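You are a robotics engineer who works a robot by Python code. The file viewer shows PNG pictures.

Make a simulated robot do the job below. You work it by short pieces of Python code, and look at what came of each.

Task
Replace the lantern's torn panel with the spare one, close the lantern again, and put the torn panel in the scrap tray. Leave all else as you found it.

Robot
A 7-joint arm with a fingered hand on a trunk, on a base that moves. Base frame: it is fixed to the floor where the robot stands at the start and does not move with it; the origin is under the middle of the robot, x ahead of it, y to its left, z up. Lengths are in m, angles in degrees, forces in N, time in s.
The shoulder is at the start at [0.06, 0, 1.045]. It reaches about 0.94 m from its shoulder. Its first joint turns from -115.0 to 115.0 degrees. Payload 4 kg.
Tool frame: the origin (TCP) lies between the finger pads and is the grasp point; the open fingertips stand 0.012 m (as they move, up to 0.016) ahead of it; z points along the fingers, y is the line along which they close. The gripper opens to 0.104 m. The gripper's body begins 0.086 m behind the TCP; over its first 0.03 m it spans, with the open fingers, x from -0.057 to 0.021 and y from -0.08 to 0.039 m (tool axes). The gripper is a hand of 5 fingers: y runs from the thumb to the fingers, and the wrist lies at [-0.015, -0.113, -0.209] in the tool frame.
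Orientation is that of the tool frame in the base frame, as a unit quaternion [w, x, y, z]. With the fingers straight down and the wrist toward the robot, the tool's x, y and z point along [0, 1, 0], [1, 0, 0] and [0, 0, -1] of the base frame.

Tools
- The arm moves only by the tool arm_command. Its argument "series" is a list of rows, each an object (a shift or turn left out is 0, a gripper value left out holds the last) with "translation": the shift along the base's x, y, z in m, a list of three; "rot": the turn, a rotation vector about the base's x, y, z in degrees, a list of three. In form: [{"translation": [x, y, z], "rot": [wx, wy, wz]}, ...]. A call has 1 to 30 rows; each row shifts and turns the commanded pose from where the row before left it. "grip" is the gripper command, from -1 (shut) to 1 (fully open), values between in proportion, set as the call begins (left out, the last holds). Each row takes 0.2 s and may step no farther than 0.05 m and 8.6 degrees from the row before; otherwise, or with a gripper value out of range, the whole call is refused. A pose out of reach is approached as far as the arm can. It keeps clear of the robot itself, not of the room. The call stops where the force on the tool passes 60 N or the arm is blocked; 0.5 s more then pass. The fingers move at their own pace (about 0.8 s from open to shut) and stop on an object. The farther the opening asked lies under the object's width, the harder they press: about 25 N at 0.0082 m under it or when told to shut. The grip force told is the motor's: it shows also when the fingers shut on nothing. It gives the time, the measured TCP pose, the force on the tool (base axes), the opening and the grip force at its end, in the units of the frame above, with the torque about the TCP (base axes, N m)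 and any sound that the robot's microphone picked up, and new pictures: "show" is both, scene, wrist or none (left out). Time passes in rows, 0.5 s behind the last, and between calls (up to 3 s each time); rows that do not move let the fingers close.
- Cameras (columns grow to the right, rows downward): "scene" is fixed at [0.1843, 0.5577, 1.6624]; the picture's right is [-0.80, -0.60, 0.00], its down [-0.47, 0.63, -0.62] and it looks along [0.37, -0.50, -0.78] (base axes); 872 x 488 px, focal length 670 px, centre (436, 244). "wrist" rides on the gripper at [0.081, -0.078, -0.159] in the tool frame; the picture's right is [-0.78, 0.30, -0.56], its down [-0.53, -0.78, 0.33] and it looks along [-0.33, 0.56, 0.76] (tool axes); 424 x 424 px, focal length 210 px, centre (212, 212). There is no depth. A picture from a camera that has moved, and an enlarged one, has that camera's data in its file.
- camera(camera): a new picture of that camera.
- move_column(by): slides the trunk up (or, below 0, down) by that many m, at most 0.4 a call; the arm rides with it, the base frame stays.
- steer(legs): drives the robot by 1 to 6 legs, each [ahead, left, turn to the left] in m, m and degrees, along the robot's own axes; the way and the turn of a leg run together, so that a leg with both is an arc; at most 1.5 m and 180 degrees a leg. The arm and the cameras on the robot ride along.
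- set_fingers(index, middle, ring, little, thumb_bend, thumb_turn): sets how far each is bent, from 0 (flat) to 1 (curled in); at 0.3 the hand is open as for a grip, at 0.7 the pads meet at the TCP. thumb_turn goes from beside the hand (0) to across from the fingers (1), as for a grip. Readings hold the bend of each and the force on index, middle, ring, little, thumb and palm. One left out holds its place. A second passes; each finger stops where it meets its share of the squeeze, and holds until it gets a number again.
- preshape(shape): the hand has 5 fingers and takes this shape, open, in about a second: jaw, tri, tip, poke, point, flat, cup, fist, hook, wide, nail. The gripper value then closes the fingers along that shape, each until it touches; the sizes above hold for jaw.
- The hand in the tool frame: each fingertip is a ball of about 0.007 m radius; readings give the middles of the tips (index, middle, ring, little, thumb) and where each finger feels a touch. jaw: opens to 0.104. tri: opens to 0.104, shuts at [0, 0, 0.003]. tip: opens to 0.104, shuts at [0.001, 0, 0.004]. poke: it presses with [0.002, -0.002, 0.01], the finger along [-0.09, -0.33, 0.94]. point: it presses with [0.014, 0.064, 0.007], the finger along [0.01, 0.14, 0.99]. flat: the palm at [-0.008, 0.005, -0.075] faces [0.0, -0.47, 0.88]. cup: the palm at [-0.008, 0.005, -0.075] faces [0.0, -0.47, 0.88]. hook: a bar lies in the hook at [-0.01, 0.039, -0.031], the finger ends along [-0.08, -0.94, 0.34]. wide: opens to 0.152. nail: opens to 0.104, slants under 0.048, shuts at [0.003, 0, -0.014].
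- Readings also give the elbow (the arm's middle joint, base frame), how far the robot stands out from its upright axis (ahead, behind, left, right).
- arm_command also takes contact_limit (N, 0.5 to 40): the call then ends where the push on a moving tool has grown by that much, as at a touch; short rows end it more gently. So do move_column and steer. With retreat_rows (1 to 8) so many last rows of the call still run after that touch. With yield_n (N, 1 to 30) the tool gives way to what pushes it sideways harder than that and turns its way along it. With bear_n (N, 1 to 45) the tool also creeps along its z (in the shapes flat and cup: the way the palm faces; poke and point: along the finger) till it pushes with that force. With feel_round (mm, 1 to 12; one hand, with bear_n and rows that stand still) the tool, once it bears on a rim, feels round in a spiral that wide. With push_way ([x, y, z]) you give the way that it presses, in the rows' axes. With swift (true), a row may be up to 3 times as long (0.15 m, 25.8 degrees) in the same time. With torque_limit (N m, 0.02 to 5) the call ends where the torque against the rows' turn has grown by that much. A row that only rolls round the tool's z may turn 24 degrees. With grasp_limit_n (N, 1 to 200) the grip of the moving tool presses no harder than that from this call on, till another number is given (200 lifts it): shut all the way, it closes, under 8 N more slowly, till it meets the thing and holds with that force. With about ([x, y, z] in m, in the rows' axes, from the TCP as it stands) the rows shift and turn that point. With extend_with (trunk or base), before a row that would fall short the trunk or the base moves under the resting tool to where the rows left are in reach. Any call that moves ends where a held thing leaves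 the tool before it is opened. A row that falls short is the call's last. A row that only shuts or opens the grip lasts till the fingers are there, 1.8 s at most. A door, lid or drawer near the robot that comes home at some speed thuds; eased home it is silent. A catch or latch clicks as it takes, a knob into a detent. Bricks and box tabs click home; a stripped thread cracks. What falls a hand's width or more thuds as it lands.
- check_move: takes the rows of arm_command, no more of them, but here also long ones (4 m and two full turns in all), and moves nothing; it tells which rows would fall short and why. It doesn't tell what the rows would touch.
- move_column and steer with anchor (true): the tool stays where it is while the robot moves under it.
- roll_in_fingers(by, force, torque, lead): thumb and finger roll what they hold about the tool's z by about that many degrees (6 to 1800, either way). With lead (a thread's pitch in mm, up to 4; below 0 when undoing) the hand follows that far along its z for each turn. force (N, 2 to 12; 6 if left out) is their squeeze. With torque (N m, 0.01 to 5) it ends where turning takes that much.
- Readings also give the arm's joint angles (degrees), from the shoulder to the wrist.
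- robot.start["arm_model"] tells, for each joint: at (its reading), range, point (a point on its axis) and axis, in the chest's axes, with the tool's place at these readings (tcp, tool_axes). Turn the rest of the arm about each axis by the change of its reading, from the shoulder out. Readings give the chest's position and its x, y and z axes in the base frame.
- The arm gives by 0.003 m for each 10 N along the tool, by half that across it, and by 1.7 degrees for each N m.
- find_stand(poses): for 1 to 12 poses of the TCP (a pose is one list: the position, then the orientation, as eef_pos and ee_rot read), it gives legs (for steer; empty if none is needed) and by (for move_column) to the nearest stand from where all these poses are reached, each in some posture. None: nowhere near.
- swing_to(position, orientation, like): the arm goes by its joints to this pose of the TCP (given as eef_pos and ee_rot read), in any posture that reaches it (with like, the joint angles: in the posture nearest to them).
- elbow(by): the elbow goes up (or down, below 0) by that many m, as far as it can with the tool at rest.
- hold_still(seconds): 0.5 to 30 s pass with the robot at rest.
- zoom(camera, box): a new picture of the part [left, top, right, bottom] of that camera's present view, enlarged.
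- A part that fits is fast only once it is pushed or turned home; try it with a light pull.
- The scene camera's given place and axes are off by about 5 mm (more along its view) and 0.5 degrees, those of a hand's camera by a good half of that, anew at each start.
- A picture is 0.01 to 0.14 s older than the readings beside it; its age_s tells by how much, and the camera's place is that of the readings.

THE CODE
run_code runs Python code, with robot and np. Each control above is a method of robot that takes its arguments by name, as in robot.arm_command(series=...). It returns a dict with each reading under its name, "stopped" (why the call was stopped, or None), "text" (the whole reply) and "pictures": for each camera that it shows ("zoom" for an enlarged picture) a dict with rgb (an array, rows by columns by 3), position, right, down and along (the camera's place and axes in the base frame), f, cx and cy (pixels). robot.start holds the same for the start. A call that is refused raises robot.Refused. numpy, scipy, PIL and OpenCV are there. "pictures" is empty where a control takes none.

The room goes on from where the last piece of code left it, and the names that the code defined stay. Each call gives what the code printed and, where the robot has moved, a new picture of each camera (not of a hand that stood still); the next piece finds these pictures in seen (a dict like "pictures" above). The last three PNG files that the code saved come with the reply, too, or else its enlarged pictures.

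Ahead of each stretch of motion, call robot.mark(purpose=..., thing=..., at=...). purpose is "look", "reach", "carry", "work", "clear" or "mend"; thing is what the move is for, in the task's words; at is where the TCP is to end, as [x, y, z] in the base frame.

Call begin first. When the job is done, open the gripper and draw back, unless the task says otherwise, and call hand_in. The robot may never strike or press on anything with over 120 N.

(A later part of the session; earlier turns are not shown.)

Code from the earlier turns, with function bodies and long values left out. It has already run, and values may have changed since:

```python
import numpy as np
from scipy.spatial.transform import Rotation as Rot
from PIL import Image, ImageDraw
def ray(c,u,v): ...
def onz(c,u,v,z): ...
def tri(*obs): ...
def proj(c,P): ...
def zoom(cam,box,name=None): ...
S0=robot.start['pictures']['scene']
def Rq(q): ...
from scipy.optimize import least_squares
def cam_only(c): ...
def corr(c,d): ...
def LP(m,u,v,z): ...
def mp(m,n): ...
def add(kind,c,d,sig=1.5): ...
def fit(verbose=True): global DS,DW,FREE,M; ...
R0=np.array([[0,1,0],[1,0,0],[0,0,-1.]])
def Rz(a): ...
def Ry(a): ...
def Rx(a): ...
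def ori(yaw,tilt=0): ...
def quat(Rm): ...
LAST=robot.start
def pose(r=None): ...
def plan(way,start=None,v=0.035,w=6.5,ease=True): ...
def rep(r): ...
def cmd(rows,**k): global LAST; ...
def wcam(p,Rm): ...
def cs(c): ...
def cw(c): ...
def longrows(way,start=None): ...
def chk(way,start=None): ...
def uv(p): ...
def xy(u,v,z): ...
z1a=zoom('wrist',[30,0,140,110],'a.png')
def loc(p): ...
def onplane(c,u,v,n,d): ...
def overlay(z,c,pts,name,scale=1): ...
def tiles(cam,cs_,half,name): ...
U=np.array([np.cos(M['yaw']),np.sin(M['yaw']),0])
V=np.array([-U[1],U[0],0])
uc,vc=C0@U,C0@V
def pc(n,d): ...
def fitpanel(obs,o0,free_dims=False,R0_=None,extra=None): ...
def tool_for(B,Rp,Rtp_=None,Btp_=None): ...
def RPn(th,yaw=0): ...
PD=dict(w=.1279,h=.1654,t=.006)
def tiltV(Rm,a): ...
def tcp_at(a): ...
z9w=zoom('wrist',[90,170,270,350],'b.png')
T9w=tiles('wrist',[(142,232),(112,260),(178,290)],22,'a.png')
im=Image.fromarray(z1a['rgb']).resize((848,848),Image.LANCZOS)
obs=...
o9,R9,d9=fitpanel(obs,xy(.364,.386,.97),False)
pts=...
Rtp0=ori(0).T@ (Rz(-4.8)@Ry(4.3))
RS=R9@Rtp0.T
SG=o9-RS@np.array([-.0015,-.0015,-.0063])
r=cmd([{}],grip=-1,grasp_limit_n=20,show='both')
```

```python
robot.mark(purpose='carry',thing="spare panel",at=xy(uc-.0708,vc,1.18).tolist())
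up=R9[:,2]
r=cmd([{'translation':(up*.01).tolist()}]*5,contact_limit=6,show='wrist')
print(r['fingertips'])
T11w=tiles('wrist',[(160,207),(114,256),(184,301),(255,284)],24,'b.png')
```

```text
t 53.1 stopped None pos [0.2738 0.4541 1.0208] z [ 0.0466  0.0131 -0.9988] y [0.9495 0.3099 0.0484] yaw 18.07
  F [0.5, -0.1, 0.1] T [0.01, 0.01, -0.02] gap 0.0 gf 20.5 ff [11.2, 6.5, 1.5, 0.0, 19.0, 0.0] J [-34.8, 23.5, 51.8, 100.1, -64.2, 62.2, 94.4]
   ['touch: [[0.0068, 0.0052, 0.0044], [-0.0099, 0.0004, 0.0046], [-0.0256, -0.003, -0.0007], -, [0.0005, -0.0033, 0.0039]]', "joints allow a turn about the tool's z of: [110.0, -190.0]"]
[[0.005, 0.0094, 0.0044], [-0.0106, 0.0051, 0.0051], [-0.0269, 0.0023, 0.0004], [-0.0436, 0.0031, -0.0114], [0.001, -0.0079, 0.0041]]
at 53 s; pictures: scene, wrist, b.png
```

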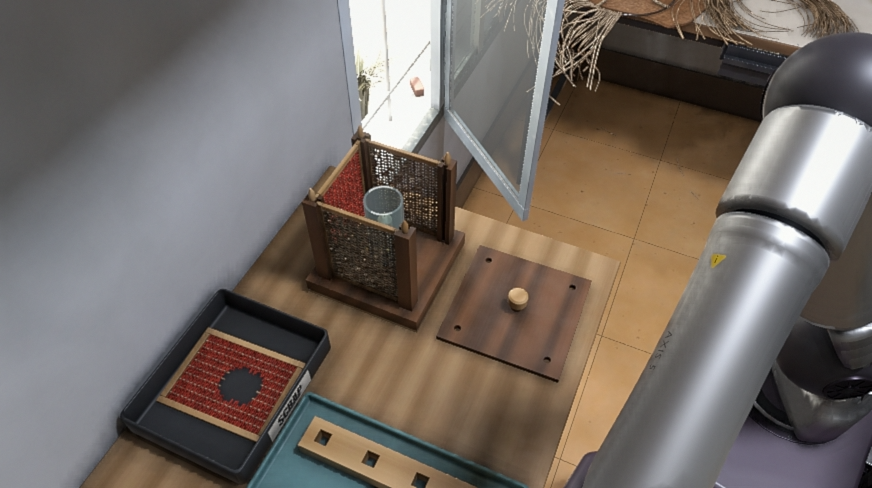

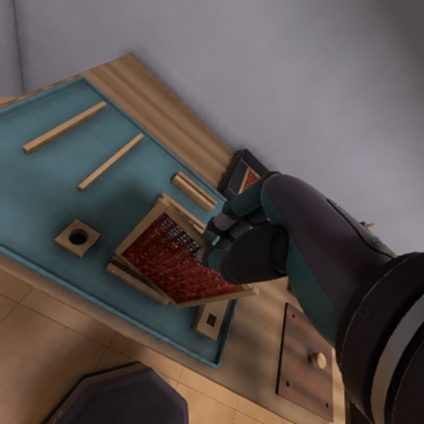

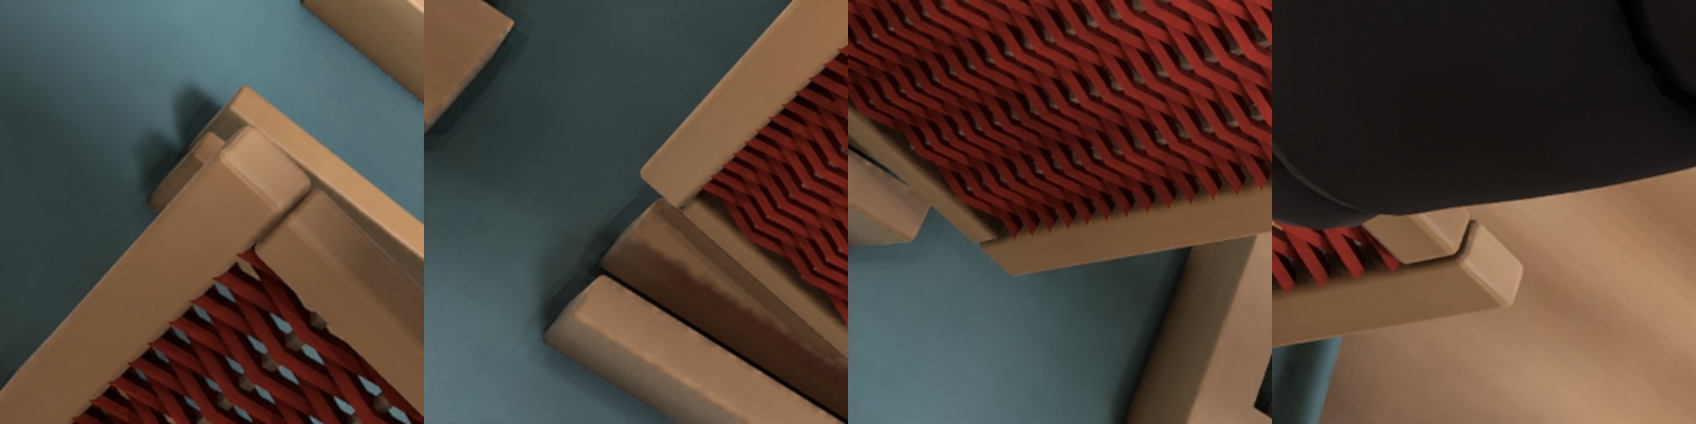

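```python
obs=[(cw(T11w[0]),'TPo',216,157,3),(cw(T11w[0]),'TPi',246,123,3),(cw(T11w[1]),'BPo',637,175,2),(cw(T11w[2]),'BMo',1014,277,2),(cw(T11w[3]),'TMo',1511,309,3),(cw(T11w[3]),'TMi',1526,267,3)]
o11,R11,_=fitpanel(obs,pose()[0],False)
def inhand(o,Rp):
    p,Rm=pose(); Rtp_=Rm.T@Rp; B_=Rm.T@(o+Rp@pc('BCm',PD)-p)
    print('in hand: top',Rm.T@(o-p),'bottom',B_,'rot',np.degrees(Rot.from_matrix(R0@Rtp_).as_rotvec()))
    return Rtp_,B_
Rtp,Btp=inhand(o11,R11)
T11b=tiles('wrist',[(160,207),(114,256),(184,301),(255,284)],24,'b.png')
```

```text
dims {'w': 0.1279, 'h': 0.1654, 't': 0.006} rot(UVZ) [-1.0932  2.0583 -8.7431] res [-1.  -0.3  1.1 -0.1  0.1  0.6 -0.1 -0.4 -0.2  0.9  0.  -0.6]
  TPm [-0.2589  0.5158  1.0227]
  TMm [-0.2783  0.3894  1.0255]
  BPm [-0.2651  0.5131  0.8575]
  BMm [-0.2845  0.3867  0.8603]
in hand: top [-0.0005 -0.0013 -0.0034] bottom [-0.0023 -0.0156  0.1614] rot [ -1.2259   4.882  -13.9869]
at 53 s; pictures: b.png
```

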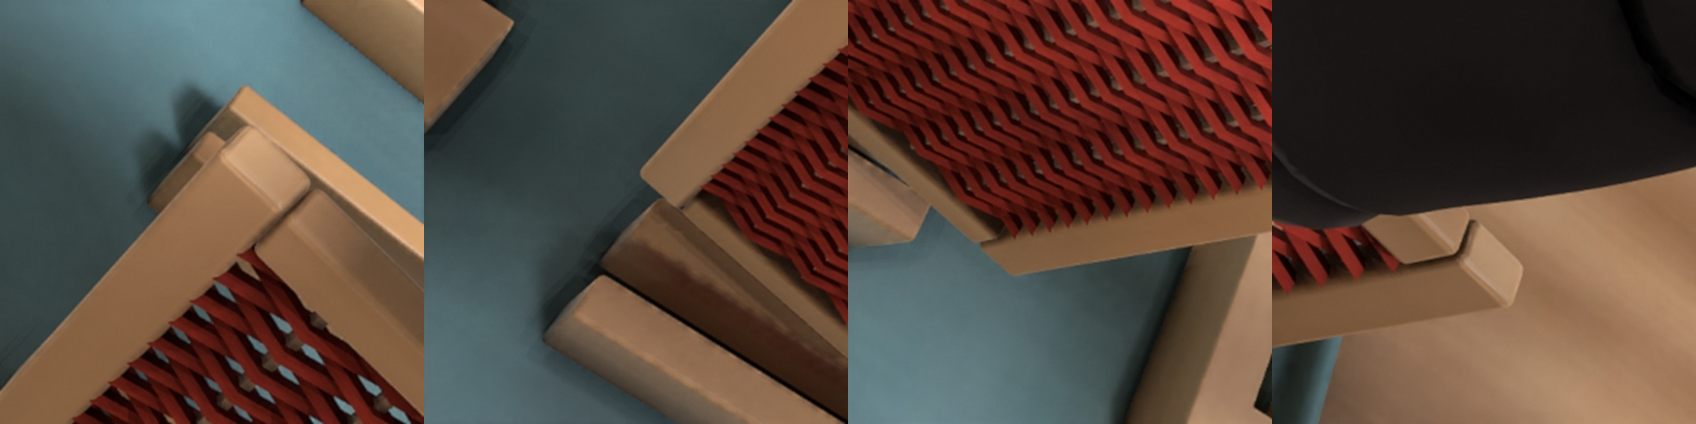

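```python
B0=o11+R11@pc('BCm',PD); print(uv(B0))
ug=uc-M['hp']; vg=vc
way=[tool_for(xy(.385,.335,.93),RPn(0,-6)),tool_for(xy(.47,.17,1.035),RPn(0,-2)),tool_for(xy(.545,0.0,1.045),RPn(0)),tool_for(xy(ug,vg,1.032),RPn(0))]
chk(way)
robot.mark(purpose='carry',thing="spare panel",at=way[-1][0].tolist())
rows=plan(way,v=.028,w=5); print(len(rows))
r=cmd(rows,show='both')
print(r['fingertips'])
def predict():
    p,Rm=pose(); Rp=Rm@Rtp; Bp=p+Rm@Btp; return Bp-Rp@pc('BCm',PD),Rp
def look():
    global TS,TW
    o,Rp=predict()
    sc=cs(seen['scene']) if 'scene' in LAST['pictures'] is None else cs(S0)
    p,Rm=pose(); wc=cw(wcam(p,Rm))
    TS=tiles('scene',[tuple(np.round(proj(sc,o+Rp@pc(n,PD))).astype(int).tolist()) for n in ('TPo','BPo','BMo')],16,'a.png')
    TW=tiles('wrist',[tuple(np.round(proj(wc,o+Rp@pc(n,PD))).astype(int).tolist()) for n in ('TPo','BPo','BMo','TMo')],24,'b.png')
look()
```

```text
[0.3601 0.3788 0.8589]
every row is in reach
fingertips at the last pose, as now bent (base frame): [[0.575, 0.065, 1.19], [0.578, 0.049, 1.19], [0.583, 0.034, 1.193], [0.59, 0.019, 1.205], [0.561, 0.054, 1.19]]
22
t 58.5 stopped None pos [0.5697 0.0562 1.1942] z [ 0.0693  0.051  -0.9963] y [0.8932 0.4416 0.0848] yaw 26.38
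  F [-0.1, -0.3, -0.4] T [0.0, 0.03, 0.02] gap 0.0 gf 20.4 ff [11.0, 7.3, 1.8, 0.0, 20.2, 0.1] J [12.9, 8.1, 11.8, 81.7, 21.4, 54.3, -34.7]
   ['touch: [[0.0064, 0.0035, 0.0032], [-0.0122, -0.0006, 0.0028], [-0.0271, -0.0019, 0.0006], -, [-0.0008, -0.0037, 0.0034]]', "joints allow a turn about the tool's z of: [130.0, -90.0]"]
[[0.0057, 0.0064, 0.0033], [-0.0121, 0.0049, 0.0027], [-0.0283, 0.0033, 0.0017], [-0.0436, 0.0031, -0.0114], [-0.0008, -0.0089, 0.0032]]
at 59 s; pictures: scene, wrist, a.png, b.png
```

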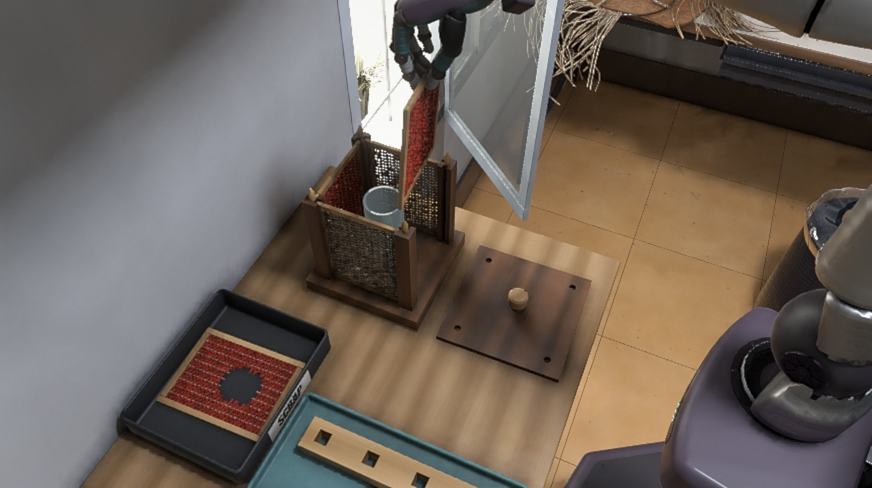

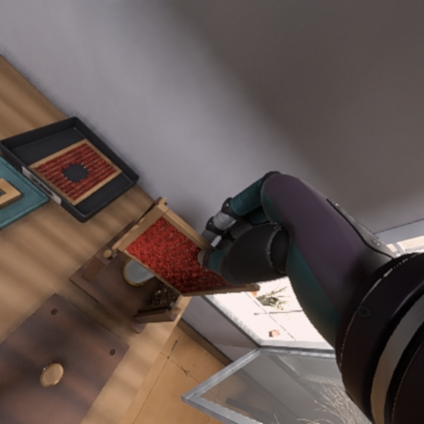

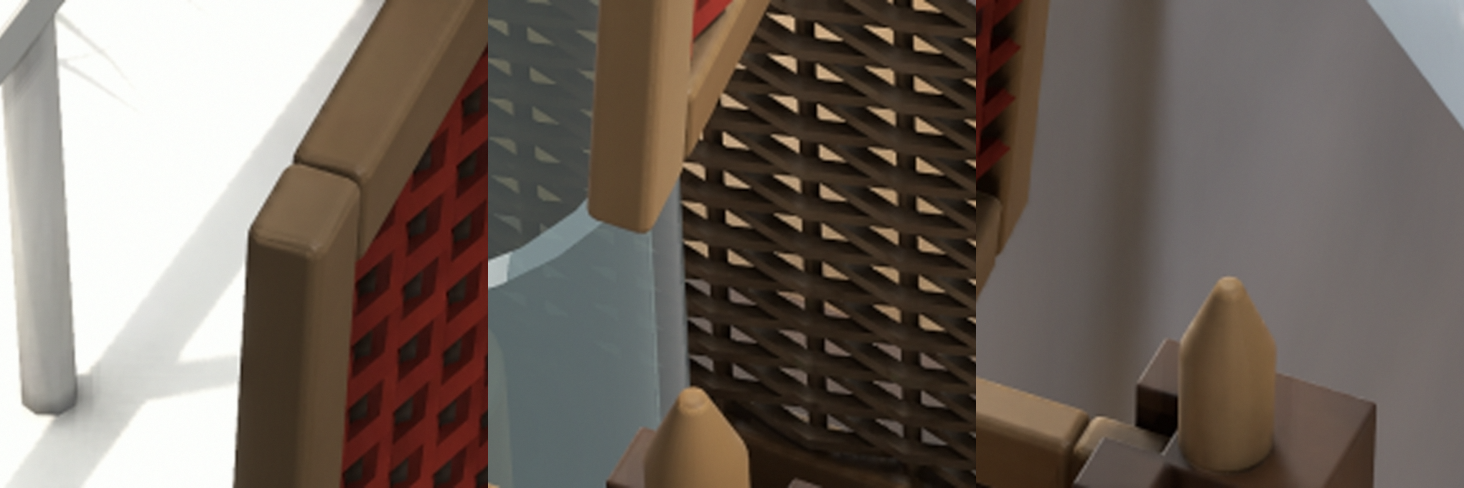

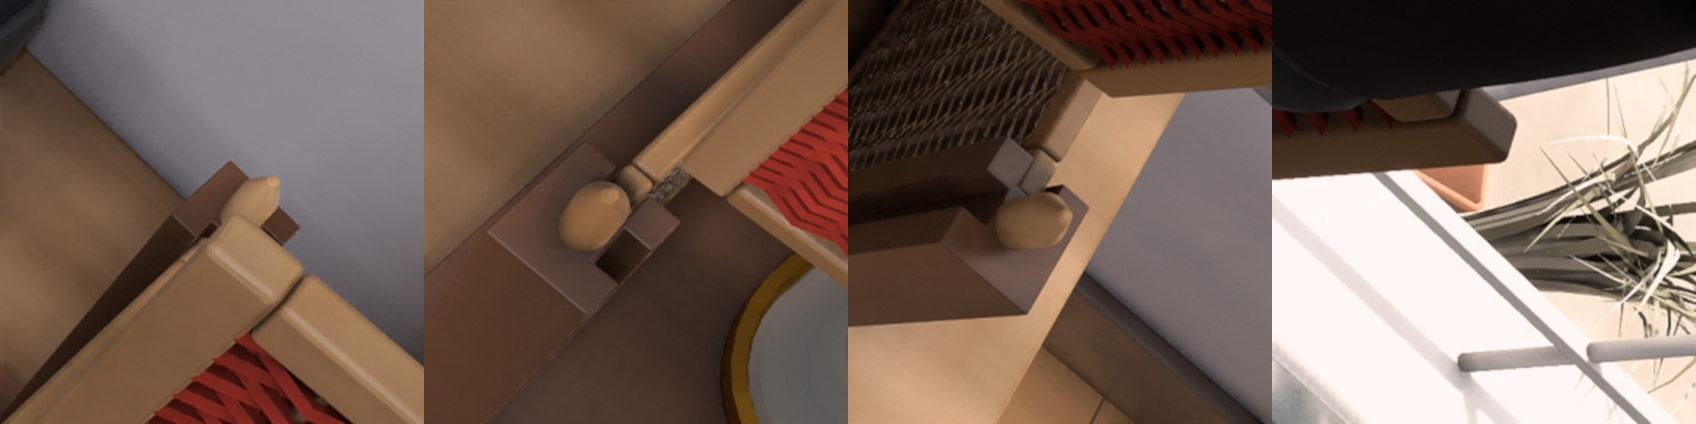

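```python
def pinfix(c_list,obs):
    # small rotation of one view so that the seen pins fall on the model's pins
    def res(x):
        d=np.r_[0,0,0,x]
        return np.concatenate([(proj(corr(c,d),mp(M,n))-[u,v])/2 for c,n,u,v in obs]+[x/.003])
    s=least_squares(res,np.zeros(3),x_scale=.001); print('view fix deg',np.degrees(s.x),np.round(s.fun,1))
    return [corr(c,np.r_[0,0,0,s.x]) for c in c_list]
Sx=[cs(c) for c in TS];Wx=[cw(c) for c in TW]
Sx=pinfix(Sx,[(Sx[1],'pinD',693,396),(Sx[2],'pinA',1229,286)])
Wx=pinfix(Wx,[(Wx[1],'pinD',609,196),(Wx[2],'pinA',1064,213),(Wx[0],'pinC',273,182)])
obs=[(Sx[0],'TPo',315,257,3),(Sx[0],'TPi',247,232,3),(Sx[1],'BPo',647,238,3),(Sx[1],'BPi',587,216,3),(Sx[2],'BMo',1029,200,4),
     (Wx[0],'TPo',205,249,3),(Wx[0],'TPi',235,211,3),(Wx[1],'BPo',681,165,2),(Wx[2],'BMo',1113,98,2),(Wx[3],'TMo',1508,162,3),(Wx[3],'TMi',1518,120,3)]
o12,R12,_=fitpanel(obs,pose()[0],False)
Rtp,Btp=inhand(o12,R12)
```

```text
Traceback (most recent call last):
  File "code39", line 10, in <module>
    Sx=pinfix(Sx,[(Sx[1],'pinD',693,396),(Sx[2],'pinA',1229,286)])
  File "code39", line 7, in pinfix
    s=least_squares(res,np.zeros(3),x_scale=.001); print('view fix deg',np.degrees(s.x),np.round(s.fun,1))
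  File "code39", line 6, in res
    return np.concatenate([(proj(corr(c,d),mp(M,n))-[u,v])/2 for c,n,u,v in obs]+[x/.003])
                                           ~~^^^^^
  File "code6", line 17, in mp
    k,c=n[:-1],n[-1]; a,b=SG[c]
                          ~~^^^
IndexError: only integers, slices (`:`), ellipsis (`...`), numpy.newaxis (`None`) and integer or boolean arrays are valid indices
at 59 s; pictures: none, as the robot has not moved
```

```python
SGRASP=SG
SG={'A':(-1,-1),'B':(1,-1),'C':(1,1),'D':(-1,1)}
Sx=[cs(c) for c in TS];Wx=[cw(c) for c in TW]
Sx=pinfix(Sx,[(Sx[1],'pinD',693,396),(Sx[2],'pinA',1229,286)])
Wx=pinfix(Wx,[(Wx[1],'pinD',609,196),(Wx[2],'pinA',1064,213),(Wx[0],'pinC',273,182)])
obs=[(Sx[0],'TPo',315,257,3),(Sx[0],'TPi',247,232,3),(Sx[1],'BPo',647,238,3),(Sx[1],'BPi',587,216,3),(Sx[2],'BMo',1029,200,4),
     (Wx[0],'TPo',205,249,3),(Wx[0],'TPi',235,211,3),(Wx[1],'BPo',681,165,2),(Wx[2],'BMo',1113,98,2),(Wx[3],'TMo',1508,162,3),(Wx[3],'TMi',1518,120,3)]
o12,R12,_=fitpanel(obs,pose()[0],False)
Rtp,Btp=inhand(o12,R12)
for n,q in {'D lip out':(619,281),'D lip in':(653,249),'D gb out':(595,262),'D gb in':(627,228)}.items(): print(n,loc(onz(Wx[1],*q,1.0007)))
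for n,q in {'A lip out':(985,228),'A lip in':(1009,190)}.items(): print(n,loc(onz(Wx[2],*q,1.0007)))
print(LAST['text'])
```

```text
view fix deg [-0.0015  0.0021 -0.0477] [ 0.3 -0.1 -0.3  0.1 -0.   0.  -0.3]
view fix deg [-0.0074  0.0718 -0.0432] [-0.3 -0.2  0.7  1.6 -0.1 -1.7 -0.   0.4 -0.3]
dims {'w': 0.1279, 'h': 0.1654, 't': 0.006} rot(UVZ) [ 0.8562 -4.4506  4.7472] res [ 1.9 -0.2 -1.5  0.4  0.3 -0.8 -1.9 -0.6 -0.3  0.1 -0.7  0.4  1.1 -0.6
 -1.2  1.6 -0.3  0.5 -1.   0.8  0.6 -1.3]
  TPm [-0.0736  0.0623  1.1976]
  TMm [-0.0629 -0.0651  1.1961]
  BPm [-0.0609  0.0653  1.0327]
  BMm [-0.0502 -0.0621  1.0312]
in hand: top [-0.0007 -0.0014 -0.0028] bottom [-0.0032 -0.0023  0.1626] rot [-0.9044  0.2629 -8.7567]
D lip out [-0.0733  0.0593  1.0007]
D lip in [-0.0656  0.0591  1.0007]
D gb out [-0.0734  0.0644  1.0007]
D gb in [-0.0658  0.0648  1.0007]
A lip out [-0.0744 -0.0652  1.0007]
A lip in [-0.0666 -0.0653  1.0007]
t: 58.5
eef_pos: [0.5697, 0.0562, 1.1942]
ee_rot: [0.016, 0.527, 0.849, 0.04]
ft_force: [-0.1, -0.3, -0.4]
ft_torque: [0.0, 0.03, 0.02]
finger_gap: 0.0
grasp_force: 20.4
shape: jaw
bend: [0.7, 0.71, 0.71, 0.71, 0.7, 1.0]
finger forces: [11.0, 7.3, 1.8, 0.0, 20.2, 0.1]
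fingertips: [[0.0057, 0.0064, 0.0033], [-0.0121, 0.0049, 0.0027], [-0.0283, 0.0033, 0.0017], [-0.0436, 0.0031, -0.0114], [-0.0008, -0.0089, 0.0032]]
touch: [[0.0064, 0.0035, 0.0032], [-0.0122, -0.0006, 0.0028], [-0.0271, -0.0019, 0.0006], -, [-0.0008, -0.0037, 0.0034]]
joint angles: [12.9, 8.1, 11.8, 81.7, 21.4, 54.3, -34.7]
elbow: [0.1075, -0.0144, 1.392]
joints allow a turn about the tool's z of: [130.0, -90.0]
trunk travel left (down, up): [-0.625, 0.365]
robot x, y, heading: [-0.0006, 0.0013, -0.0]
stands out: [0.618, 0.276, 0.276, 0.276]
chest position: [-0.0004, 0.0007, 1.0447]
chest axes: [[1.0, 0.0, -0.0011], [0.0, 1.0, -0.0006], [0.0011, 0.0006, 1.0]]
at 59 s; pictures: none, as the robot has not moved
```

```python
way=[tool_for(xy(ug,vg,1.026),RPn(0)),tool_for(xy(ug,vg,1.009),RPn(0))]
rows=plan(way,v=.005,w=1.6); print(len(rows))
r=cmd(rows,contact_limit=4,show='both')
print(r['fingertips'])
look()
```

```text
9
t 61.0 stopped None pos [0.5658 0.0584 1.1707] z [ 0.0029  0.015  -0.9999] y [0.9277 0.3733 0.0082] yaw 21.92
  F [1.6, 0.2, 0.1] T [0.02, 0.03, -0.01] gap 0.0 gf 20.0 ff [10.8, 7.7, 1.8, 0.1, 20.3, 0.1] J [10.0, 9.1, 11.3, 82.8, 14.5, 53.8, -26.0]
   ['touch: [[0.0072, 0.004, 0.004], [-0.0122, -0.0002, 0.0034], [-0.0268, -0.0021, -0.0006], -, [-0.0013, -0.0044, 0.0031]]', "joints allow a turn about the tool's z of: [130.0, -90.0]"]
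[[0.0067, 0.0076, 0.004], [-0.0124, 0.0055, 0.0033], [-0.0281, 0.0037, 0.0004], [-0.0436, 0.0031, -0.0114], [-0.0005, -0.0091, 0.0029]]
at 61 s; pictures: scene, wrist, a.png, b.png
```

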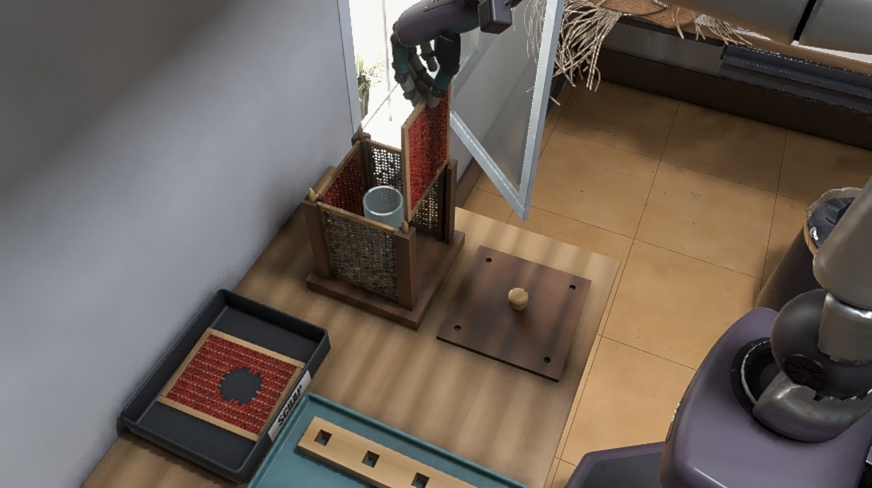

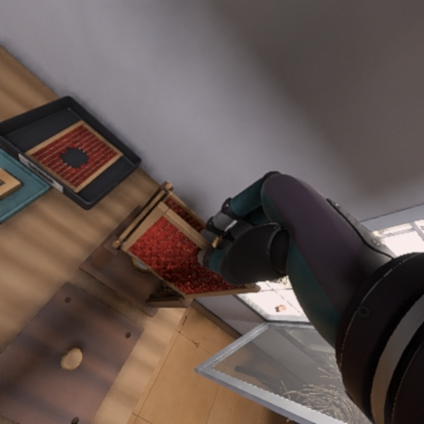

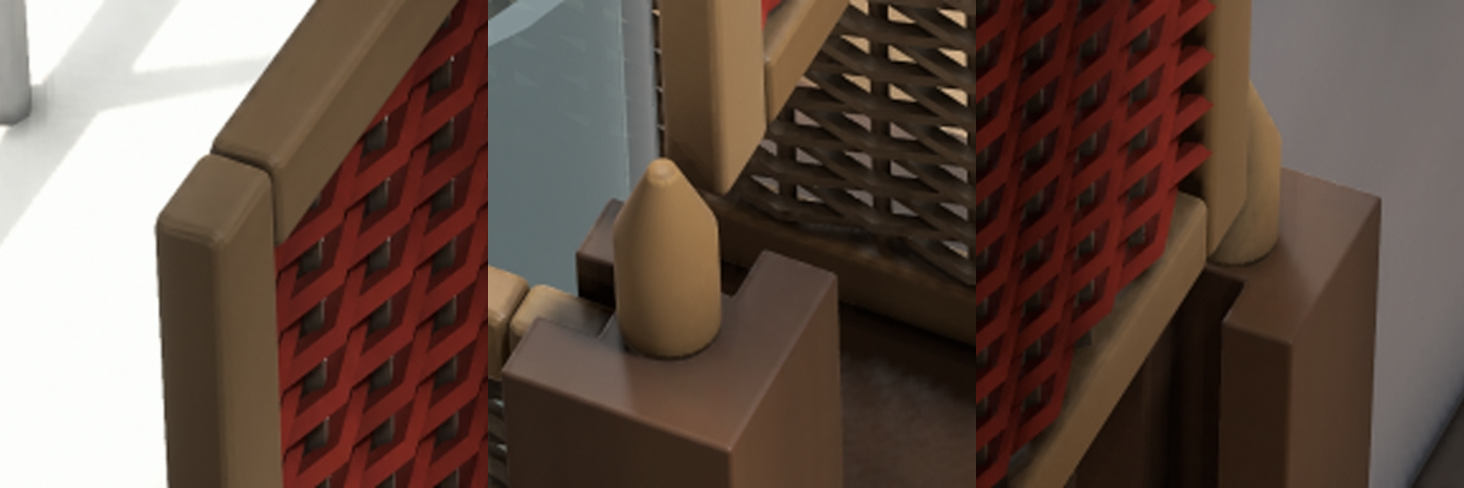

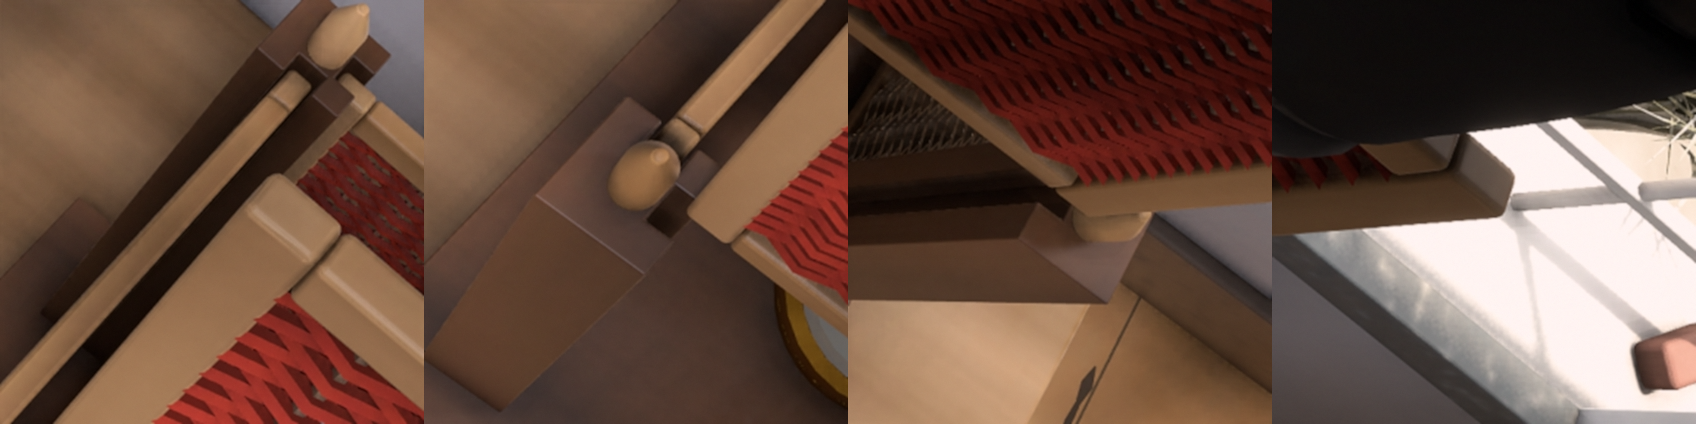

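```python
_mp=mp
def mp(m,n):
    if n.startswith('post'):
        a,b=SG[n[-1]]; return LP(m,a*(m['hp']+.011),b*(m['hp']+.011),m['zl']-.0095)
    return _mp(m,n)
Sx=[cs(c) for c in TS];Wx=[cw(c) for c in TW]
Sx=pinfix(Sx,[(Sx[1],'pinD',661,168),(Sx[2],'postA',1381,199),(Sx[1],'postD',730,452)])
Wx=pinfix(Wx,[(Wx[1],'pinD',658,157),(Wx[2],'postA',1108,304),(Wx[1],'postD',537,196),(Wx[0],'pinC',363,9)])
obs=[(Sx[0],'TPo',221,248,3),(Sx[0],'TPi',154,221,3),(Sx[1],'BPo',724,200,3),(Sx[2],'BMo',1248,200,4),
     (Wx[0],'TPo',245,205,3),(Wx[0],'TPi',277,169,3),(Wx[1],'BPo',684,211,2),(Wx[2],'BMo',1096,218,2),(Wx[3],'TMo',1503,216,3),(Wx[3],'TMi',1516,174,3)]
o13,R13,_=fitpanel(obs,pose()[0],False)
Rtp,Btp=inhand(o13,R13)
print('BPo',loc(tri((Sx[1],724,200),(Wx[1],684,211))[0]),'BMo',loc(tri((Sx[2],1248,200),(Wx[2],1096,218))[0]))
print('D lip out',loc(tri((Sx[1],764,250),(Wx[1],671,237))[0]),'D gb out',loc(tri((Sx[1],732,297),(Wx[1],646,220))[0]))
print('A lip out',loc(tri((Sx[2],1222,321),(Wx[2],1036,203))[0]),'A front in',loc(tri((Sx[2],1289,344),(Wx[2],1019,238))[0]))
```

```text
view fix deg [ 0.0066  0.0012 -0.0607] [ 1.2  0.2 -1.5  1.7  0.3 -1.9  0.   0.  -0.4]
view fix deg [0.0999 0.0184 0.084 ] [ 1.6  0.4 -0.5 -0.8 -1.6  0.2  0.7  0.1  0.6  0.1  0.5]
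dims {'w': 0.1279, 'h': 0.1654, 't': 0.006} rot(UVZ) [-1.3609 -0.7566 -1.1697] res [ 1.1 -0.8 -0.9  0.1 -0.7 -0.4 -0.4  0.6 -1.4  0.4  0.1 -0.7  1.6  1.8
 -2.   0.  -0.2  0.7  0.8 -1.3]
  TPm [-0.07    0.0649  1.1724]
  TMm [-0.0727 -0.0629  1.1754]
  BPm [-0.0679  0.0609  1.0071]
  BMm [-0.0705 -0.0669  1.0101]
in hand: top [-0.0015 -0.0014 -0.0033] bottom [-0.0078 -0.0013  0.162 ] rot [ -2.1926  -0.242  -10.28  ]
BPo [-0.0713  0.0618  1.0079] BMo [-0.0731 -0.0678  1.0094]
D lip out [-0.0741  0.0604  1.0014] D gb out [-0.0736  0.0653  1.    ]
A lip out [-0.0747 -0.0592  1.0019] A front in [-0.0811 -0.06    1.0008]
at 61 s; pictures: none, as the robot has not moved
```

```python
def nudge(du,dv,dz,ru=0,rv=0,rz=0,n=3,**k):
    p,Rm=pose(); B=p+Rm@Btp
    dR=Rot.from_rotvec(np.radians(ru*U+rv*V+rz*np.array([0,0,1.])))
    p2=B+du*U+dv*V+[0,0,dz]+dR.as_matrix()@(p-B)
    rows=[{'translation':((p2-p)/n).tolist(),'rot':(np.degrees(dR.as_rotvec())/n).tolist()} for _ in range(n)]
    r=cmd(rows,**k)
    p3,R3=pose(); print('B moved',uv(p3+R3@Btp)-uv(B),'rot',[round(float(np.degrees(Rot.from_matrix(R3@Rm.T).as_rotvec())@a),2) for a in (U,V,np.array([0,0,1.]))])
    return r
r=nudge(-.001,.0027,-.004,rz=1.1,n=3,contact_limit=3,show='both')
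print(r['fingertips'])
look()
```

```text
t 61.9 stopped None pos [0.5667 0.06   1.1673] z [ 0.0011  0.0161 -0.9999] y [0.9205 0.3907 0.0073] yaw 23.0
  F [0.5, 0.7, -0.6] T [0.0, -0.03, -0.01] gap 0.0 gf 20.1 ff [11.5, 8.2, 1.3, 0.1, 20.9, 0.0] J [10.2, 9.2, 11.5, 83.3, 15.2, 53.7, -27.4]
   ['touch: [[0.0062, 0.0037, 0.0038], [-0.0126, 0.0002, 0.0036], [-0.0261, -0.0031, -0.0003], -, [-0.0021, -0.0039, 0.0032]]', "joints allow a turn about the tool's z of: [130.0, -90.0]"]
B moved [ 0.0011  0.0016 -0.0034] rot [0.08, 0.07, 1.08]
[[0.0053, 0.0082, 0.0043], [-0.0129, 0.0033, 0.003], [-0.0284, 0.0023, 0.0001], [-0.0436, 0.0031, -0.0114], [-0.0009, -0.008, 0.0033]]
at 62 s; pictures: scene, wrist, a.png, b.png
```

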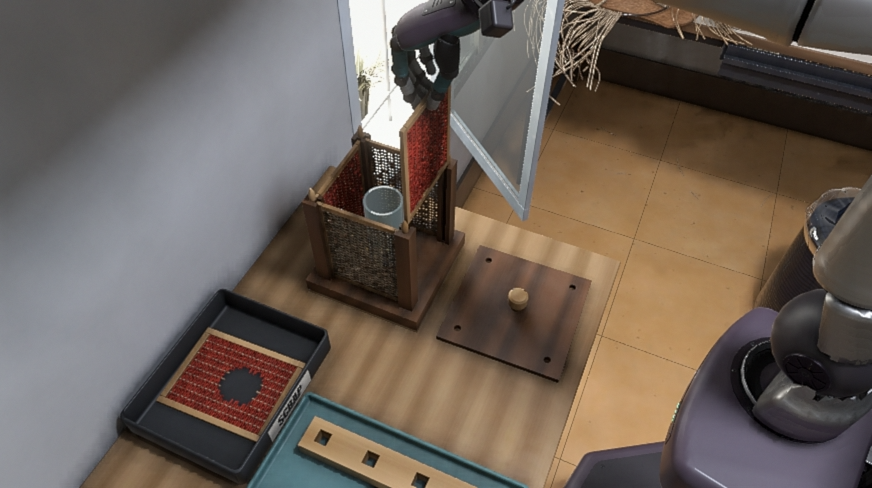

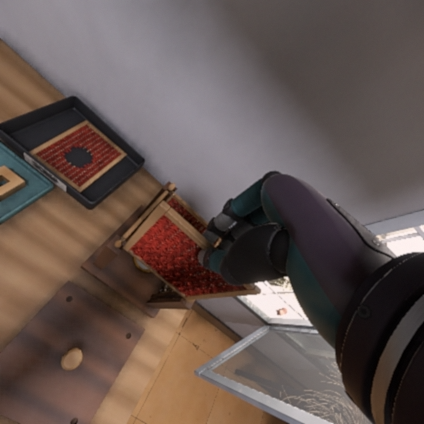

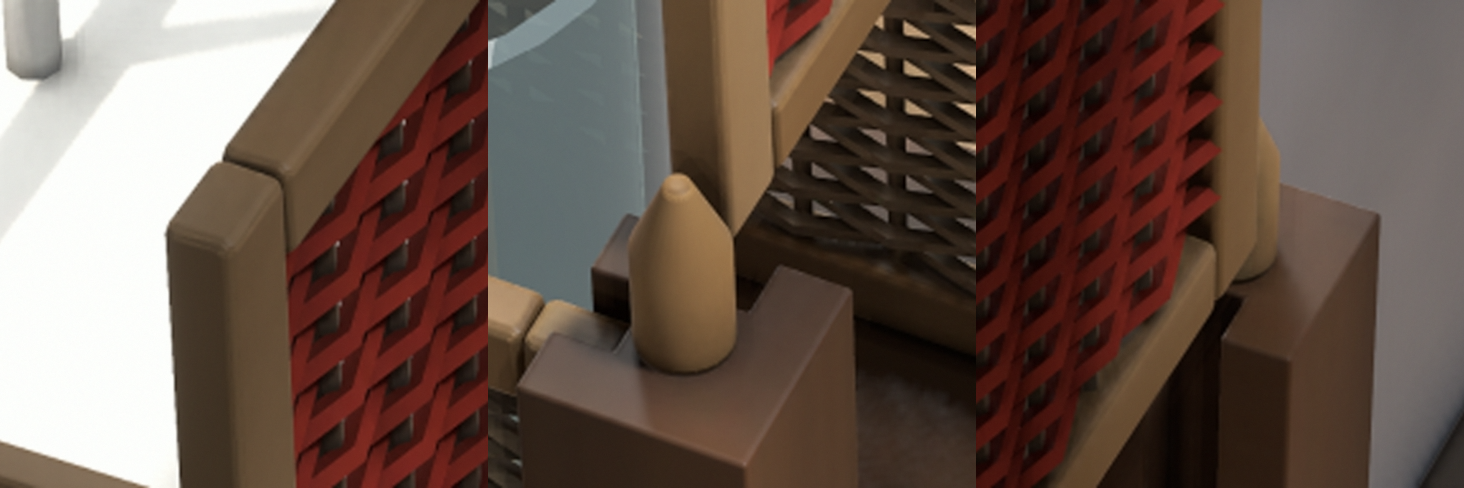

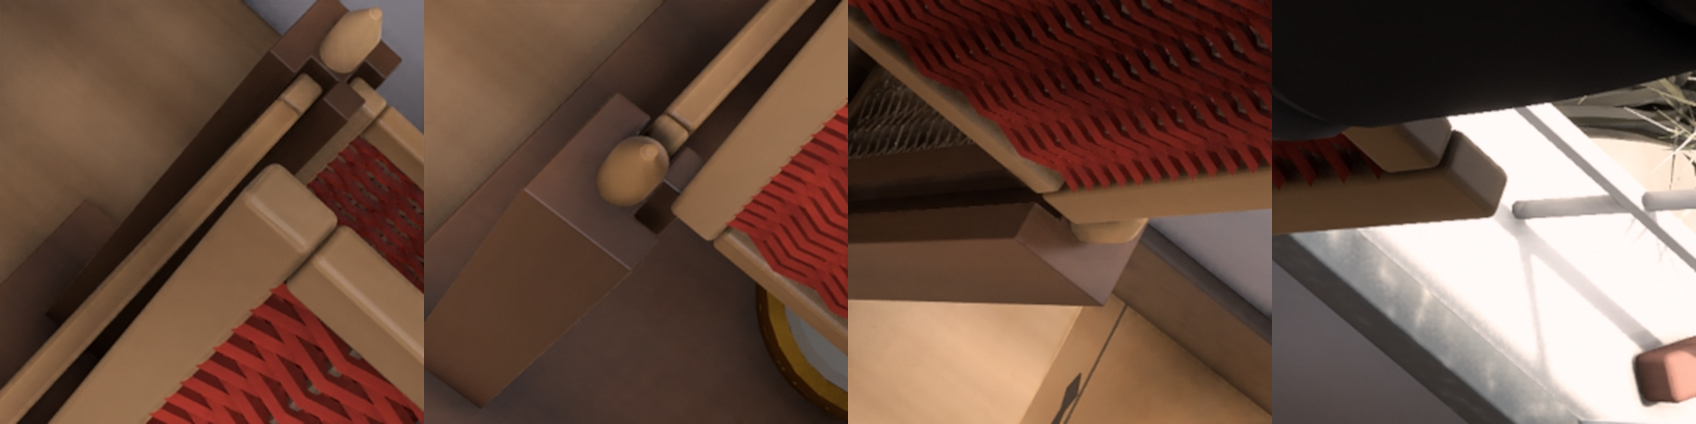

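```python
Sx=[cs(c) for c in TS];Wx=[cw(c) for c in TW]
Sx=pinfix(Sx,[(Sx[1],'pinD',677,183),(Sx[2],'postA',1380,215),(Sx[1],'postD',745,467)])
Wx=pinfix(Wx,[(Wx[1],'pinD',648,152),(Wx[2],'postA',1103,306),(Wx[1],'postD',525,190),(Wx[0],'pinC',375,13)])
obs=[(Sx[0],'TPo',231,254,3),(Sx[0],'TPi',164,228,3),(Sx[1],'BPo',734,244,3),(Sx[2],'BMo',1256,248,4),
     (Wx[0],'TPo',240,195,3),(Wx[0],'TPi',273,160,3),(Wx[1],'BPo',669,209,2),(Wx[2],'BMo',1077,224,2),(Wx[3],'TMo',1496,217,3),(Wx[3],'TMi',1509,176,3)]
o14,R14,_=fitpanel(obs,pose()[0],False)
Rtp,Btp=inhand(o14,R14)
print('BPo',loc(tri((Sx[1],734,244),(Wx[1],669,209))[0]),'BMo',loc(tri((Sx[2],1256,248),(Wx[2],1077,224))[0]))
print('D lip out',loc(tri((Sx[1],779,265),(Wx[1],657,234))[0]),'D gb out',loc(tri((Sx[1],747,312),(Wx[1],634,216))[0]))
print('A lip out',loc(tri((Sx[2],1221,337),(Wx[2],1033,203))[0]),'A front in',loc(tri((Sx[2],1288,360),(Wx[2],1016,238))[0]))
```

```text
view fix deg [ 0.0066  0.0015 -0.0515] [ 0.7  0.4 -1.1  1.3  0.4 -1.7  0.   0.  -0.3]
view fix deg [ 0.0392 -0.0514  0.1476] [ 1.1  0.5 -0.4 -0.6 -1.6 -0.2  0.9  0.2  0.2 -0.3  0.9]
dims {'w': 0.1279, 'h': 0.1654, 't': 0.006} rot(UVZ) [-1.8815 -0.6942 -2.0328] res [ 1.3 -0.6 -0.4 -0.2 -1.2  0.   0.2 -0.6 -0.6  0.3  0.8 -0.5  0.2  1.1
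 -0.4  0.6 -1.6  0.4 -0.  -1.8]
  TPm [-0.0693  0.0668  1.1687]
  TMm [-0.0738 -0.0609  1.1729]
  BPm [-0.0674  0.0614  1.0034]
  BMm [-0.0719 -0.0664  1.0076]
in hand: top [-0.0006 -0.0027 -0.0035] bottom [-0.0087 -0.003   0.1617] rot [ -2.8054  -0.199  -12.2221]
BPo [-0.0706  0.0617  1.0039] BMo [-0.0746 -0.0667  1.0067]
D lip out [-0.0742  0.0604  1.0014] D gb out [-0.0735  0.0652  0.9998]
A lip out [-0.0746 -0.0594  1.0016] A front in [-0.0809 -0.0604  1.0003]
at 62 s; pictures: none, as the robot has not moved
```

```python
r=robot.hold_still(seconds=2); LAST=r; rep(r); print(r['fingertips'],r['bend'])
LAST['pictures']={}
look()
```

```text
t 63.9 stopped None pos [0.5667 0.0599 1.1672] z [ 0.0011  0.0161 -0.9999] y [0.9205 0.3907 0.0073] yaw 23.0
  F [0.1, -0.3, -0.2] T [0.03, 0.01, 0.01] gap 0.0 gf 20.2 ff [11.5, 8.3, 1.0, 0.0, 20.8, 0.0] J [10.2, 9.2, 11.5, 83.4, 15.2, 53.6, -27.4]
   ['mean force: [0.02, 0.18, -0.55]', 'touch: [[0.0054, 0.0041, 0.0043], [-0.0112, -0.0004, 0.0028], [-0.0268, -0.003, 0.0008], -, [-0.0018, -0.0039, 0.0029]]']
[[0.0053, 0.0082, 0.0043], [-0.0129, 0.0033, 0.003], [-0.0284, 0.0031, 0.001], [-0.0436, 0.0031, -0.0114], [-0.0009, -0.008, 0.0033]] [0.69, 0.71, 0.71, 0.71, 0.7, 1.0]
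at 64 s; pictures: scene, wrist, a.png, b.png
```

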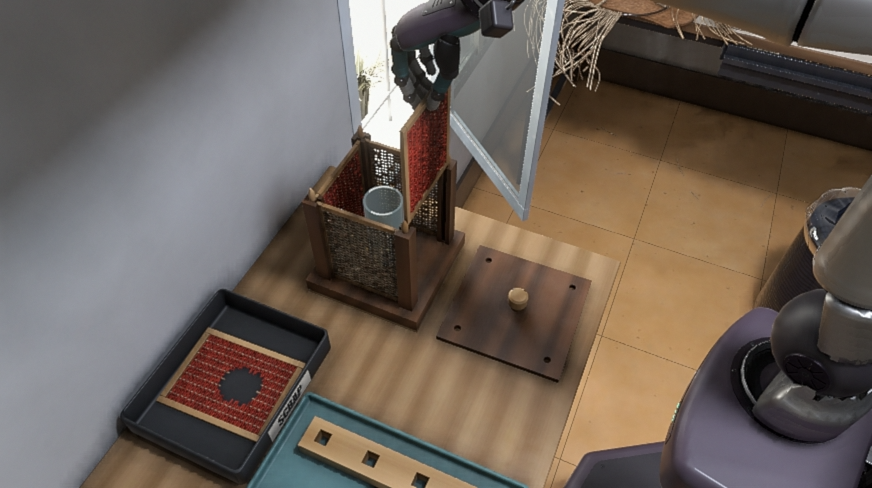

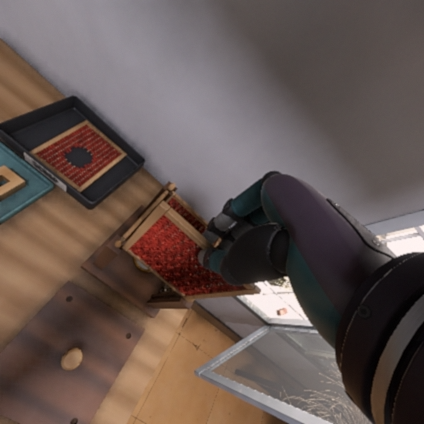

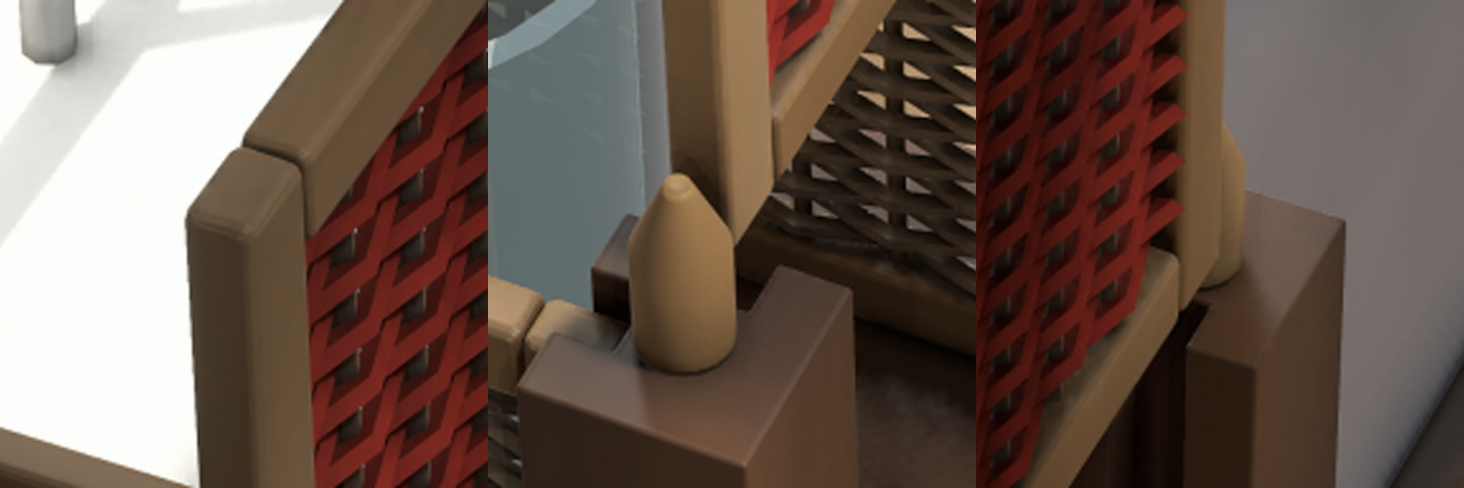

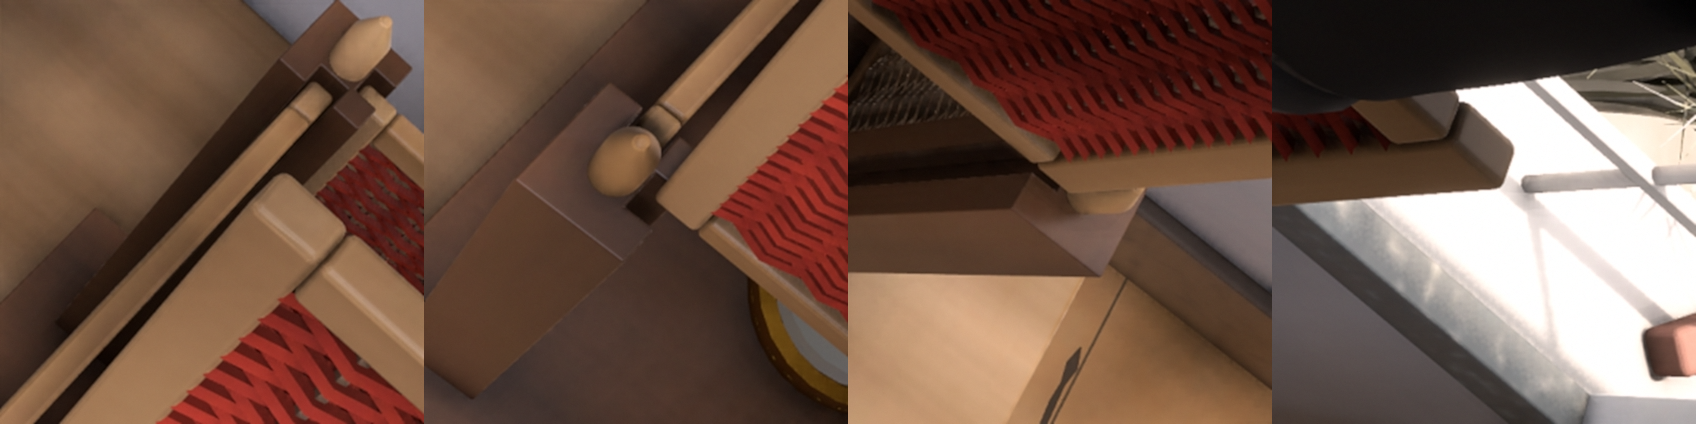

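```python
def measure(sp,wp,so,wo):
    global Sx,Wx,Rtp,Btp,oP,RPn_
    Sx=[cs(c) for c in TS];Wx=[cw(c) for c in TW]
    Sx=pinfix(Sx,[(Sx[int(u//488)],n,u,v) for n,(u,v) in sp.items()])
    Wx=pinfix(Wx,[(Wx[int(u//424)],n,u,v) for n,(u,v) in wp.items()])
    obs=[(Sx[int(u//488)],n,u,v,3) for n,(u,v) in so.items()]+[(Wx[int(u//424)],n,u,v,2 if n[0]=='B' else 3) for n,(u,v) in wo.items()]
    oP,RPn_,_=fitpanel(obs,pose()[0],False)
    Rtp,Btp=inhand(oP,RPn_)
    for n in ('BPo','BMo'):
        if n in so and n in wo: print(n,loc(tri((Sx[int(so[n][0]//488)],*so[n]),(Wx[int(wo[n][0]//424)],*wo[n]))[0]))
measure({'pinD':(677,183),'postA':(1345,221),'postD':(745,467)},{'pinD':(640,143),'postA':(1100,277),'postD':(517,181),'pinC':(385,21)},
        {'TPo':(251,240),'TPi':(185,214),'BPo':(734,250),'BMo':(1220,257)},{'TPo':(249,204),'TPi':(282,169),'BPo':(655,198),'BMo':(1070,194),'TMo':(1502,188),'TMi':(1516,147)})
```

```text
view fix deg [ 0.0178  0.0097 -0.0453] [-0.   1.4  0.4 -0.7 -0.3 -0.7  0.1  0.1 -0.3]
view fix deg [ 0.0241 -0.0602  0.0918] [ 0.7 -0.   0.8  0.3 -1.9 -0.7  0.5  0.2  0.1 -0.3  0.5]
dims {'w': 0.1279, 'h': 0.1654, 't': 0.006} rot(UVZ) [-1.5728 -0.6466 -1.745 ] res [ 1.  -0.9 -1.1 -0.5 -1.2  0.9  0.2 -0.4 -1.   0.6  0.4 -0.3 -0.2  1.1
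  0.8  0.5 -1.2  0.9 -0.1 -1.4]
  TPm [-0.0697  0.0668  1.169 ]
  TMm [-0.0736 -0.061   1.1725]
  BPm [-0.0679  0.0622  1.0037]
  BMm [-0.0718 -0.0656  1.0072]
in hand: top [-0.0005 -0.0028 -0.0036] bottom [-0.0077 -0.0031  0.1617] rot [ -2.4921  -0.1768 -11.9358]
BPo [-0.0711  0.0625  1.0044]
BMo [-0.0749 -0.0651  1.0073]
at 64 s; pictures: none, as the robot has not moved
```

```python
r=nudge(-.0003,.0016,-.001,rz=1.7,n=4,contact_limit=3,show='both')
print(r['fingertips'])
look()
```

```text
t 65.0 stopped None pos [0.5654 0.0606 1.1663] z [-0.0013  0.0127 -0.9999] y [0.91   0.4146 0.0041] yaw 24.5
  F [0.5, -0.7, -0.3] T [0.0, 0.0, -0.02] gap 0.0 gf 19.5 ff [11.4, 8.3, 1.1, 0.1, 20.8, 0.0] J [10.5, 9.4, 11.8, 83.3, 15.9, 54.1, -29.1]
   ['touch: [[0.0057, 0.0034, 0.0042], [-0.0119, -0.0003, 0.0039], [-0.027, -0.0031, 0.0015], -, [-0.0026, -0.0039, 0.0028]]', "joints allow a turn about the tool's z of: [130.0, -90.0]"]
B moved [-0.0014  0.0005 -0.0009] rot [-0.16, 0.15, 1.49]
[[0.0053, 0.0082, 0.0043], [-0.0129, 0.0033, 0.003], [-0.0284, 0.0031, 0.001], [-0.0436, 0.0031, -0.0114], [-0.0009, -0.008, 0.0033]]
at 65 s; pictures: scene, wrist, a.png, b.png
```

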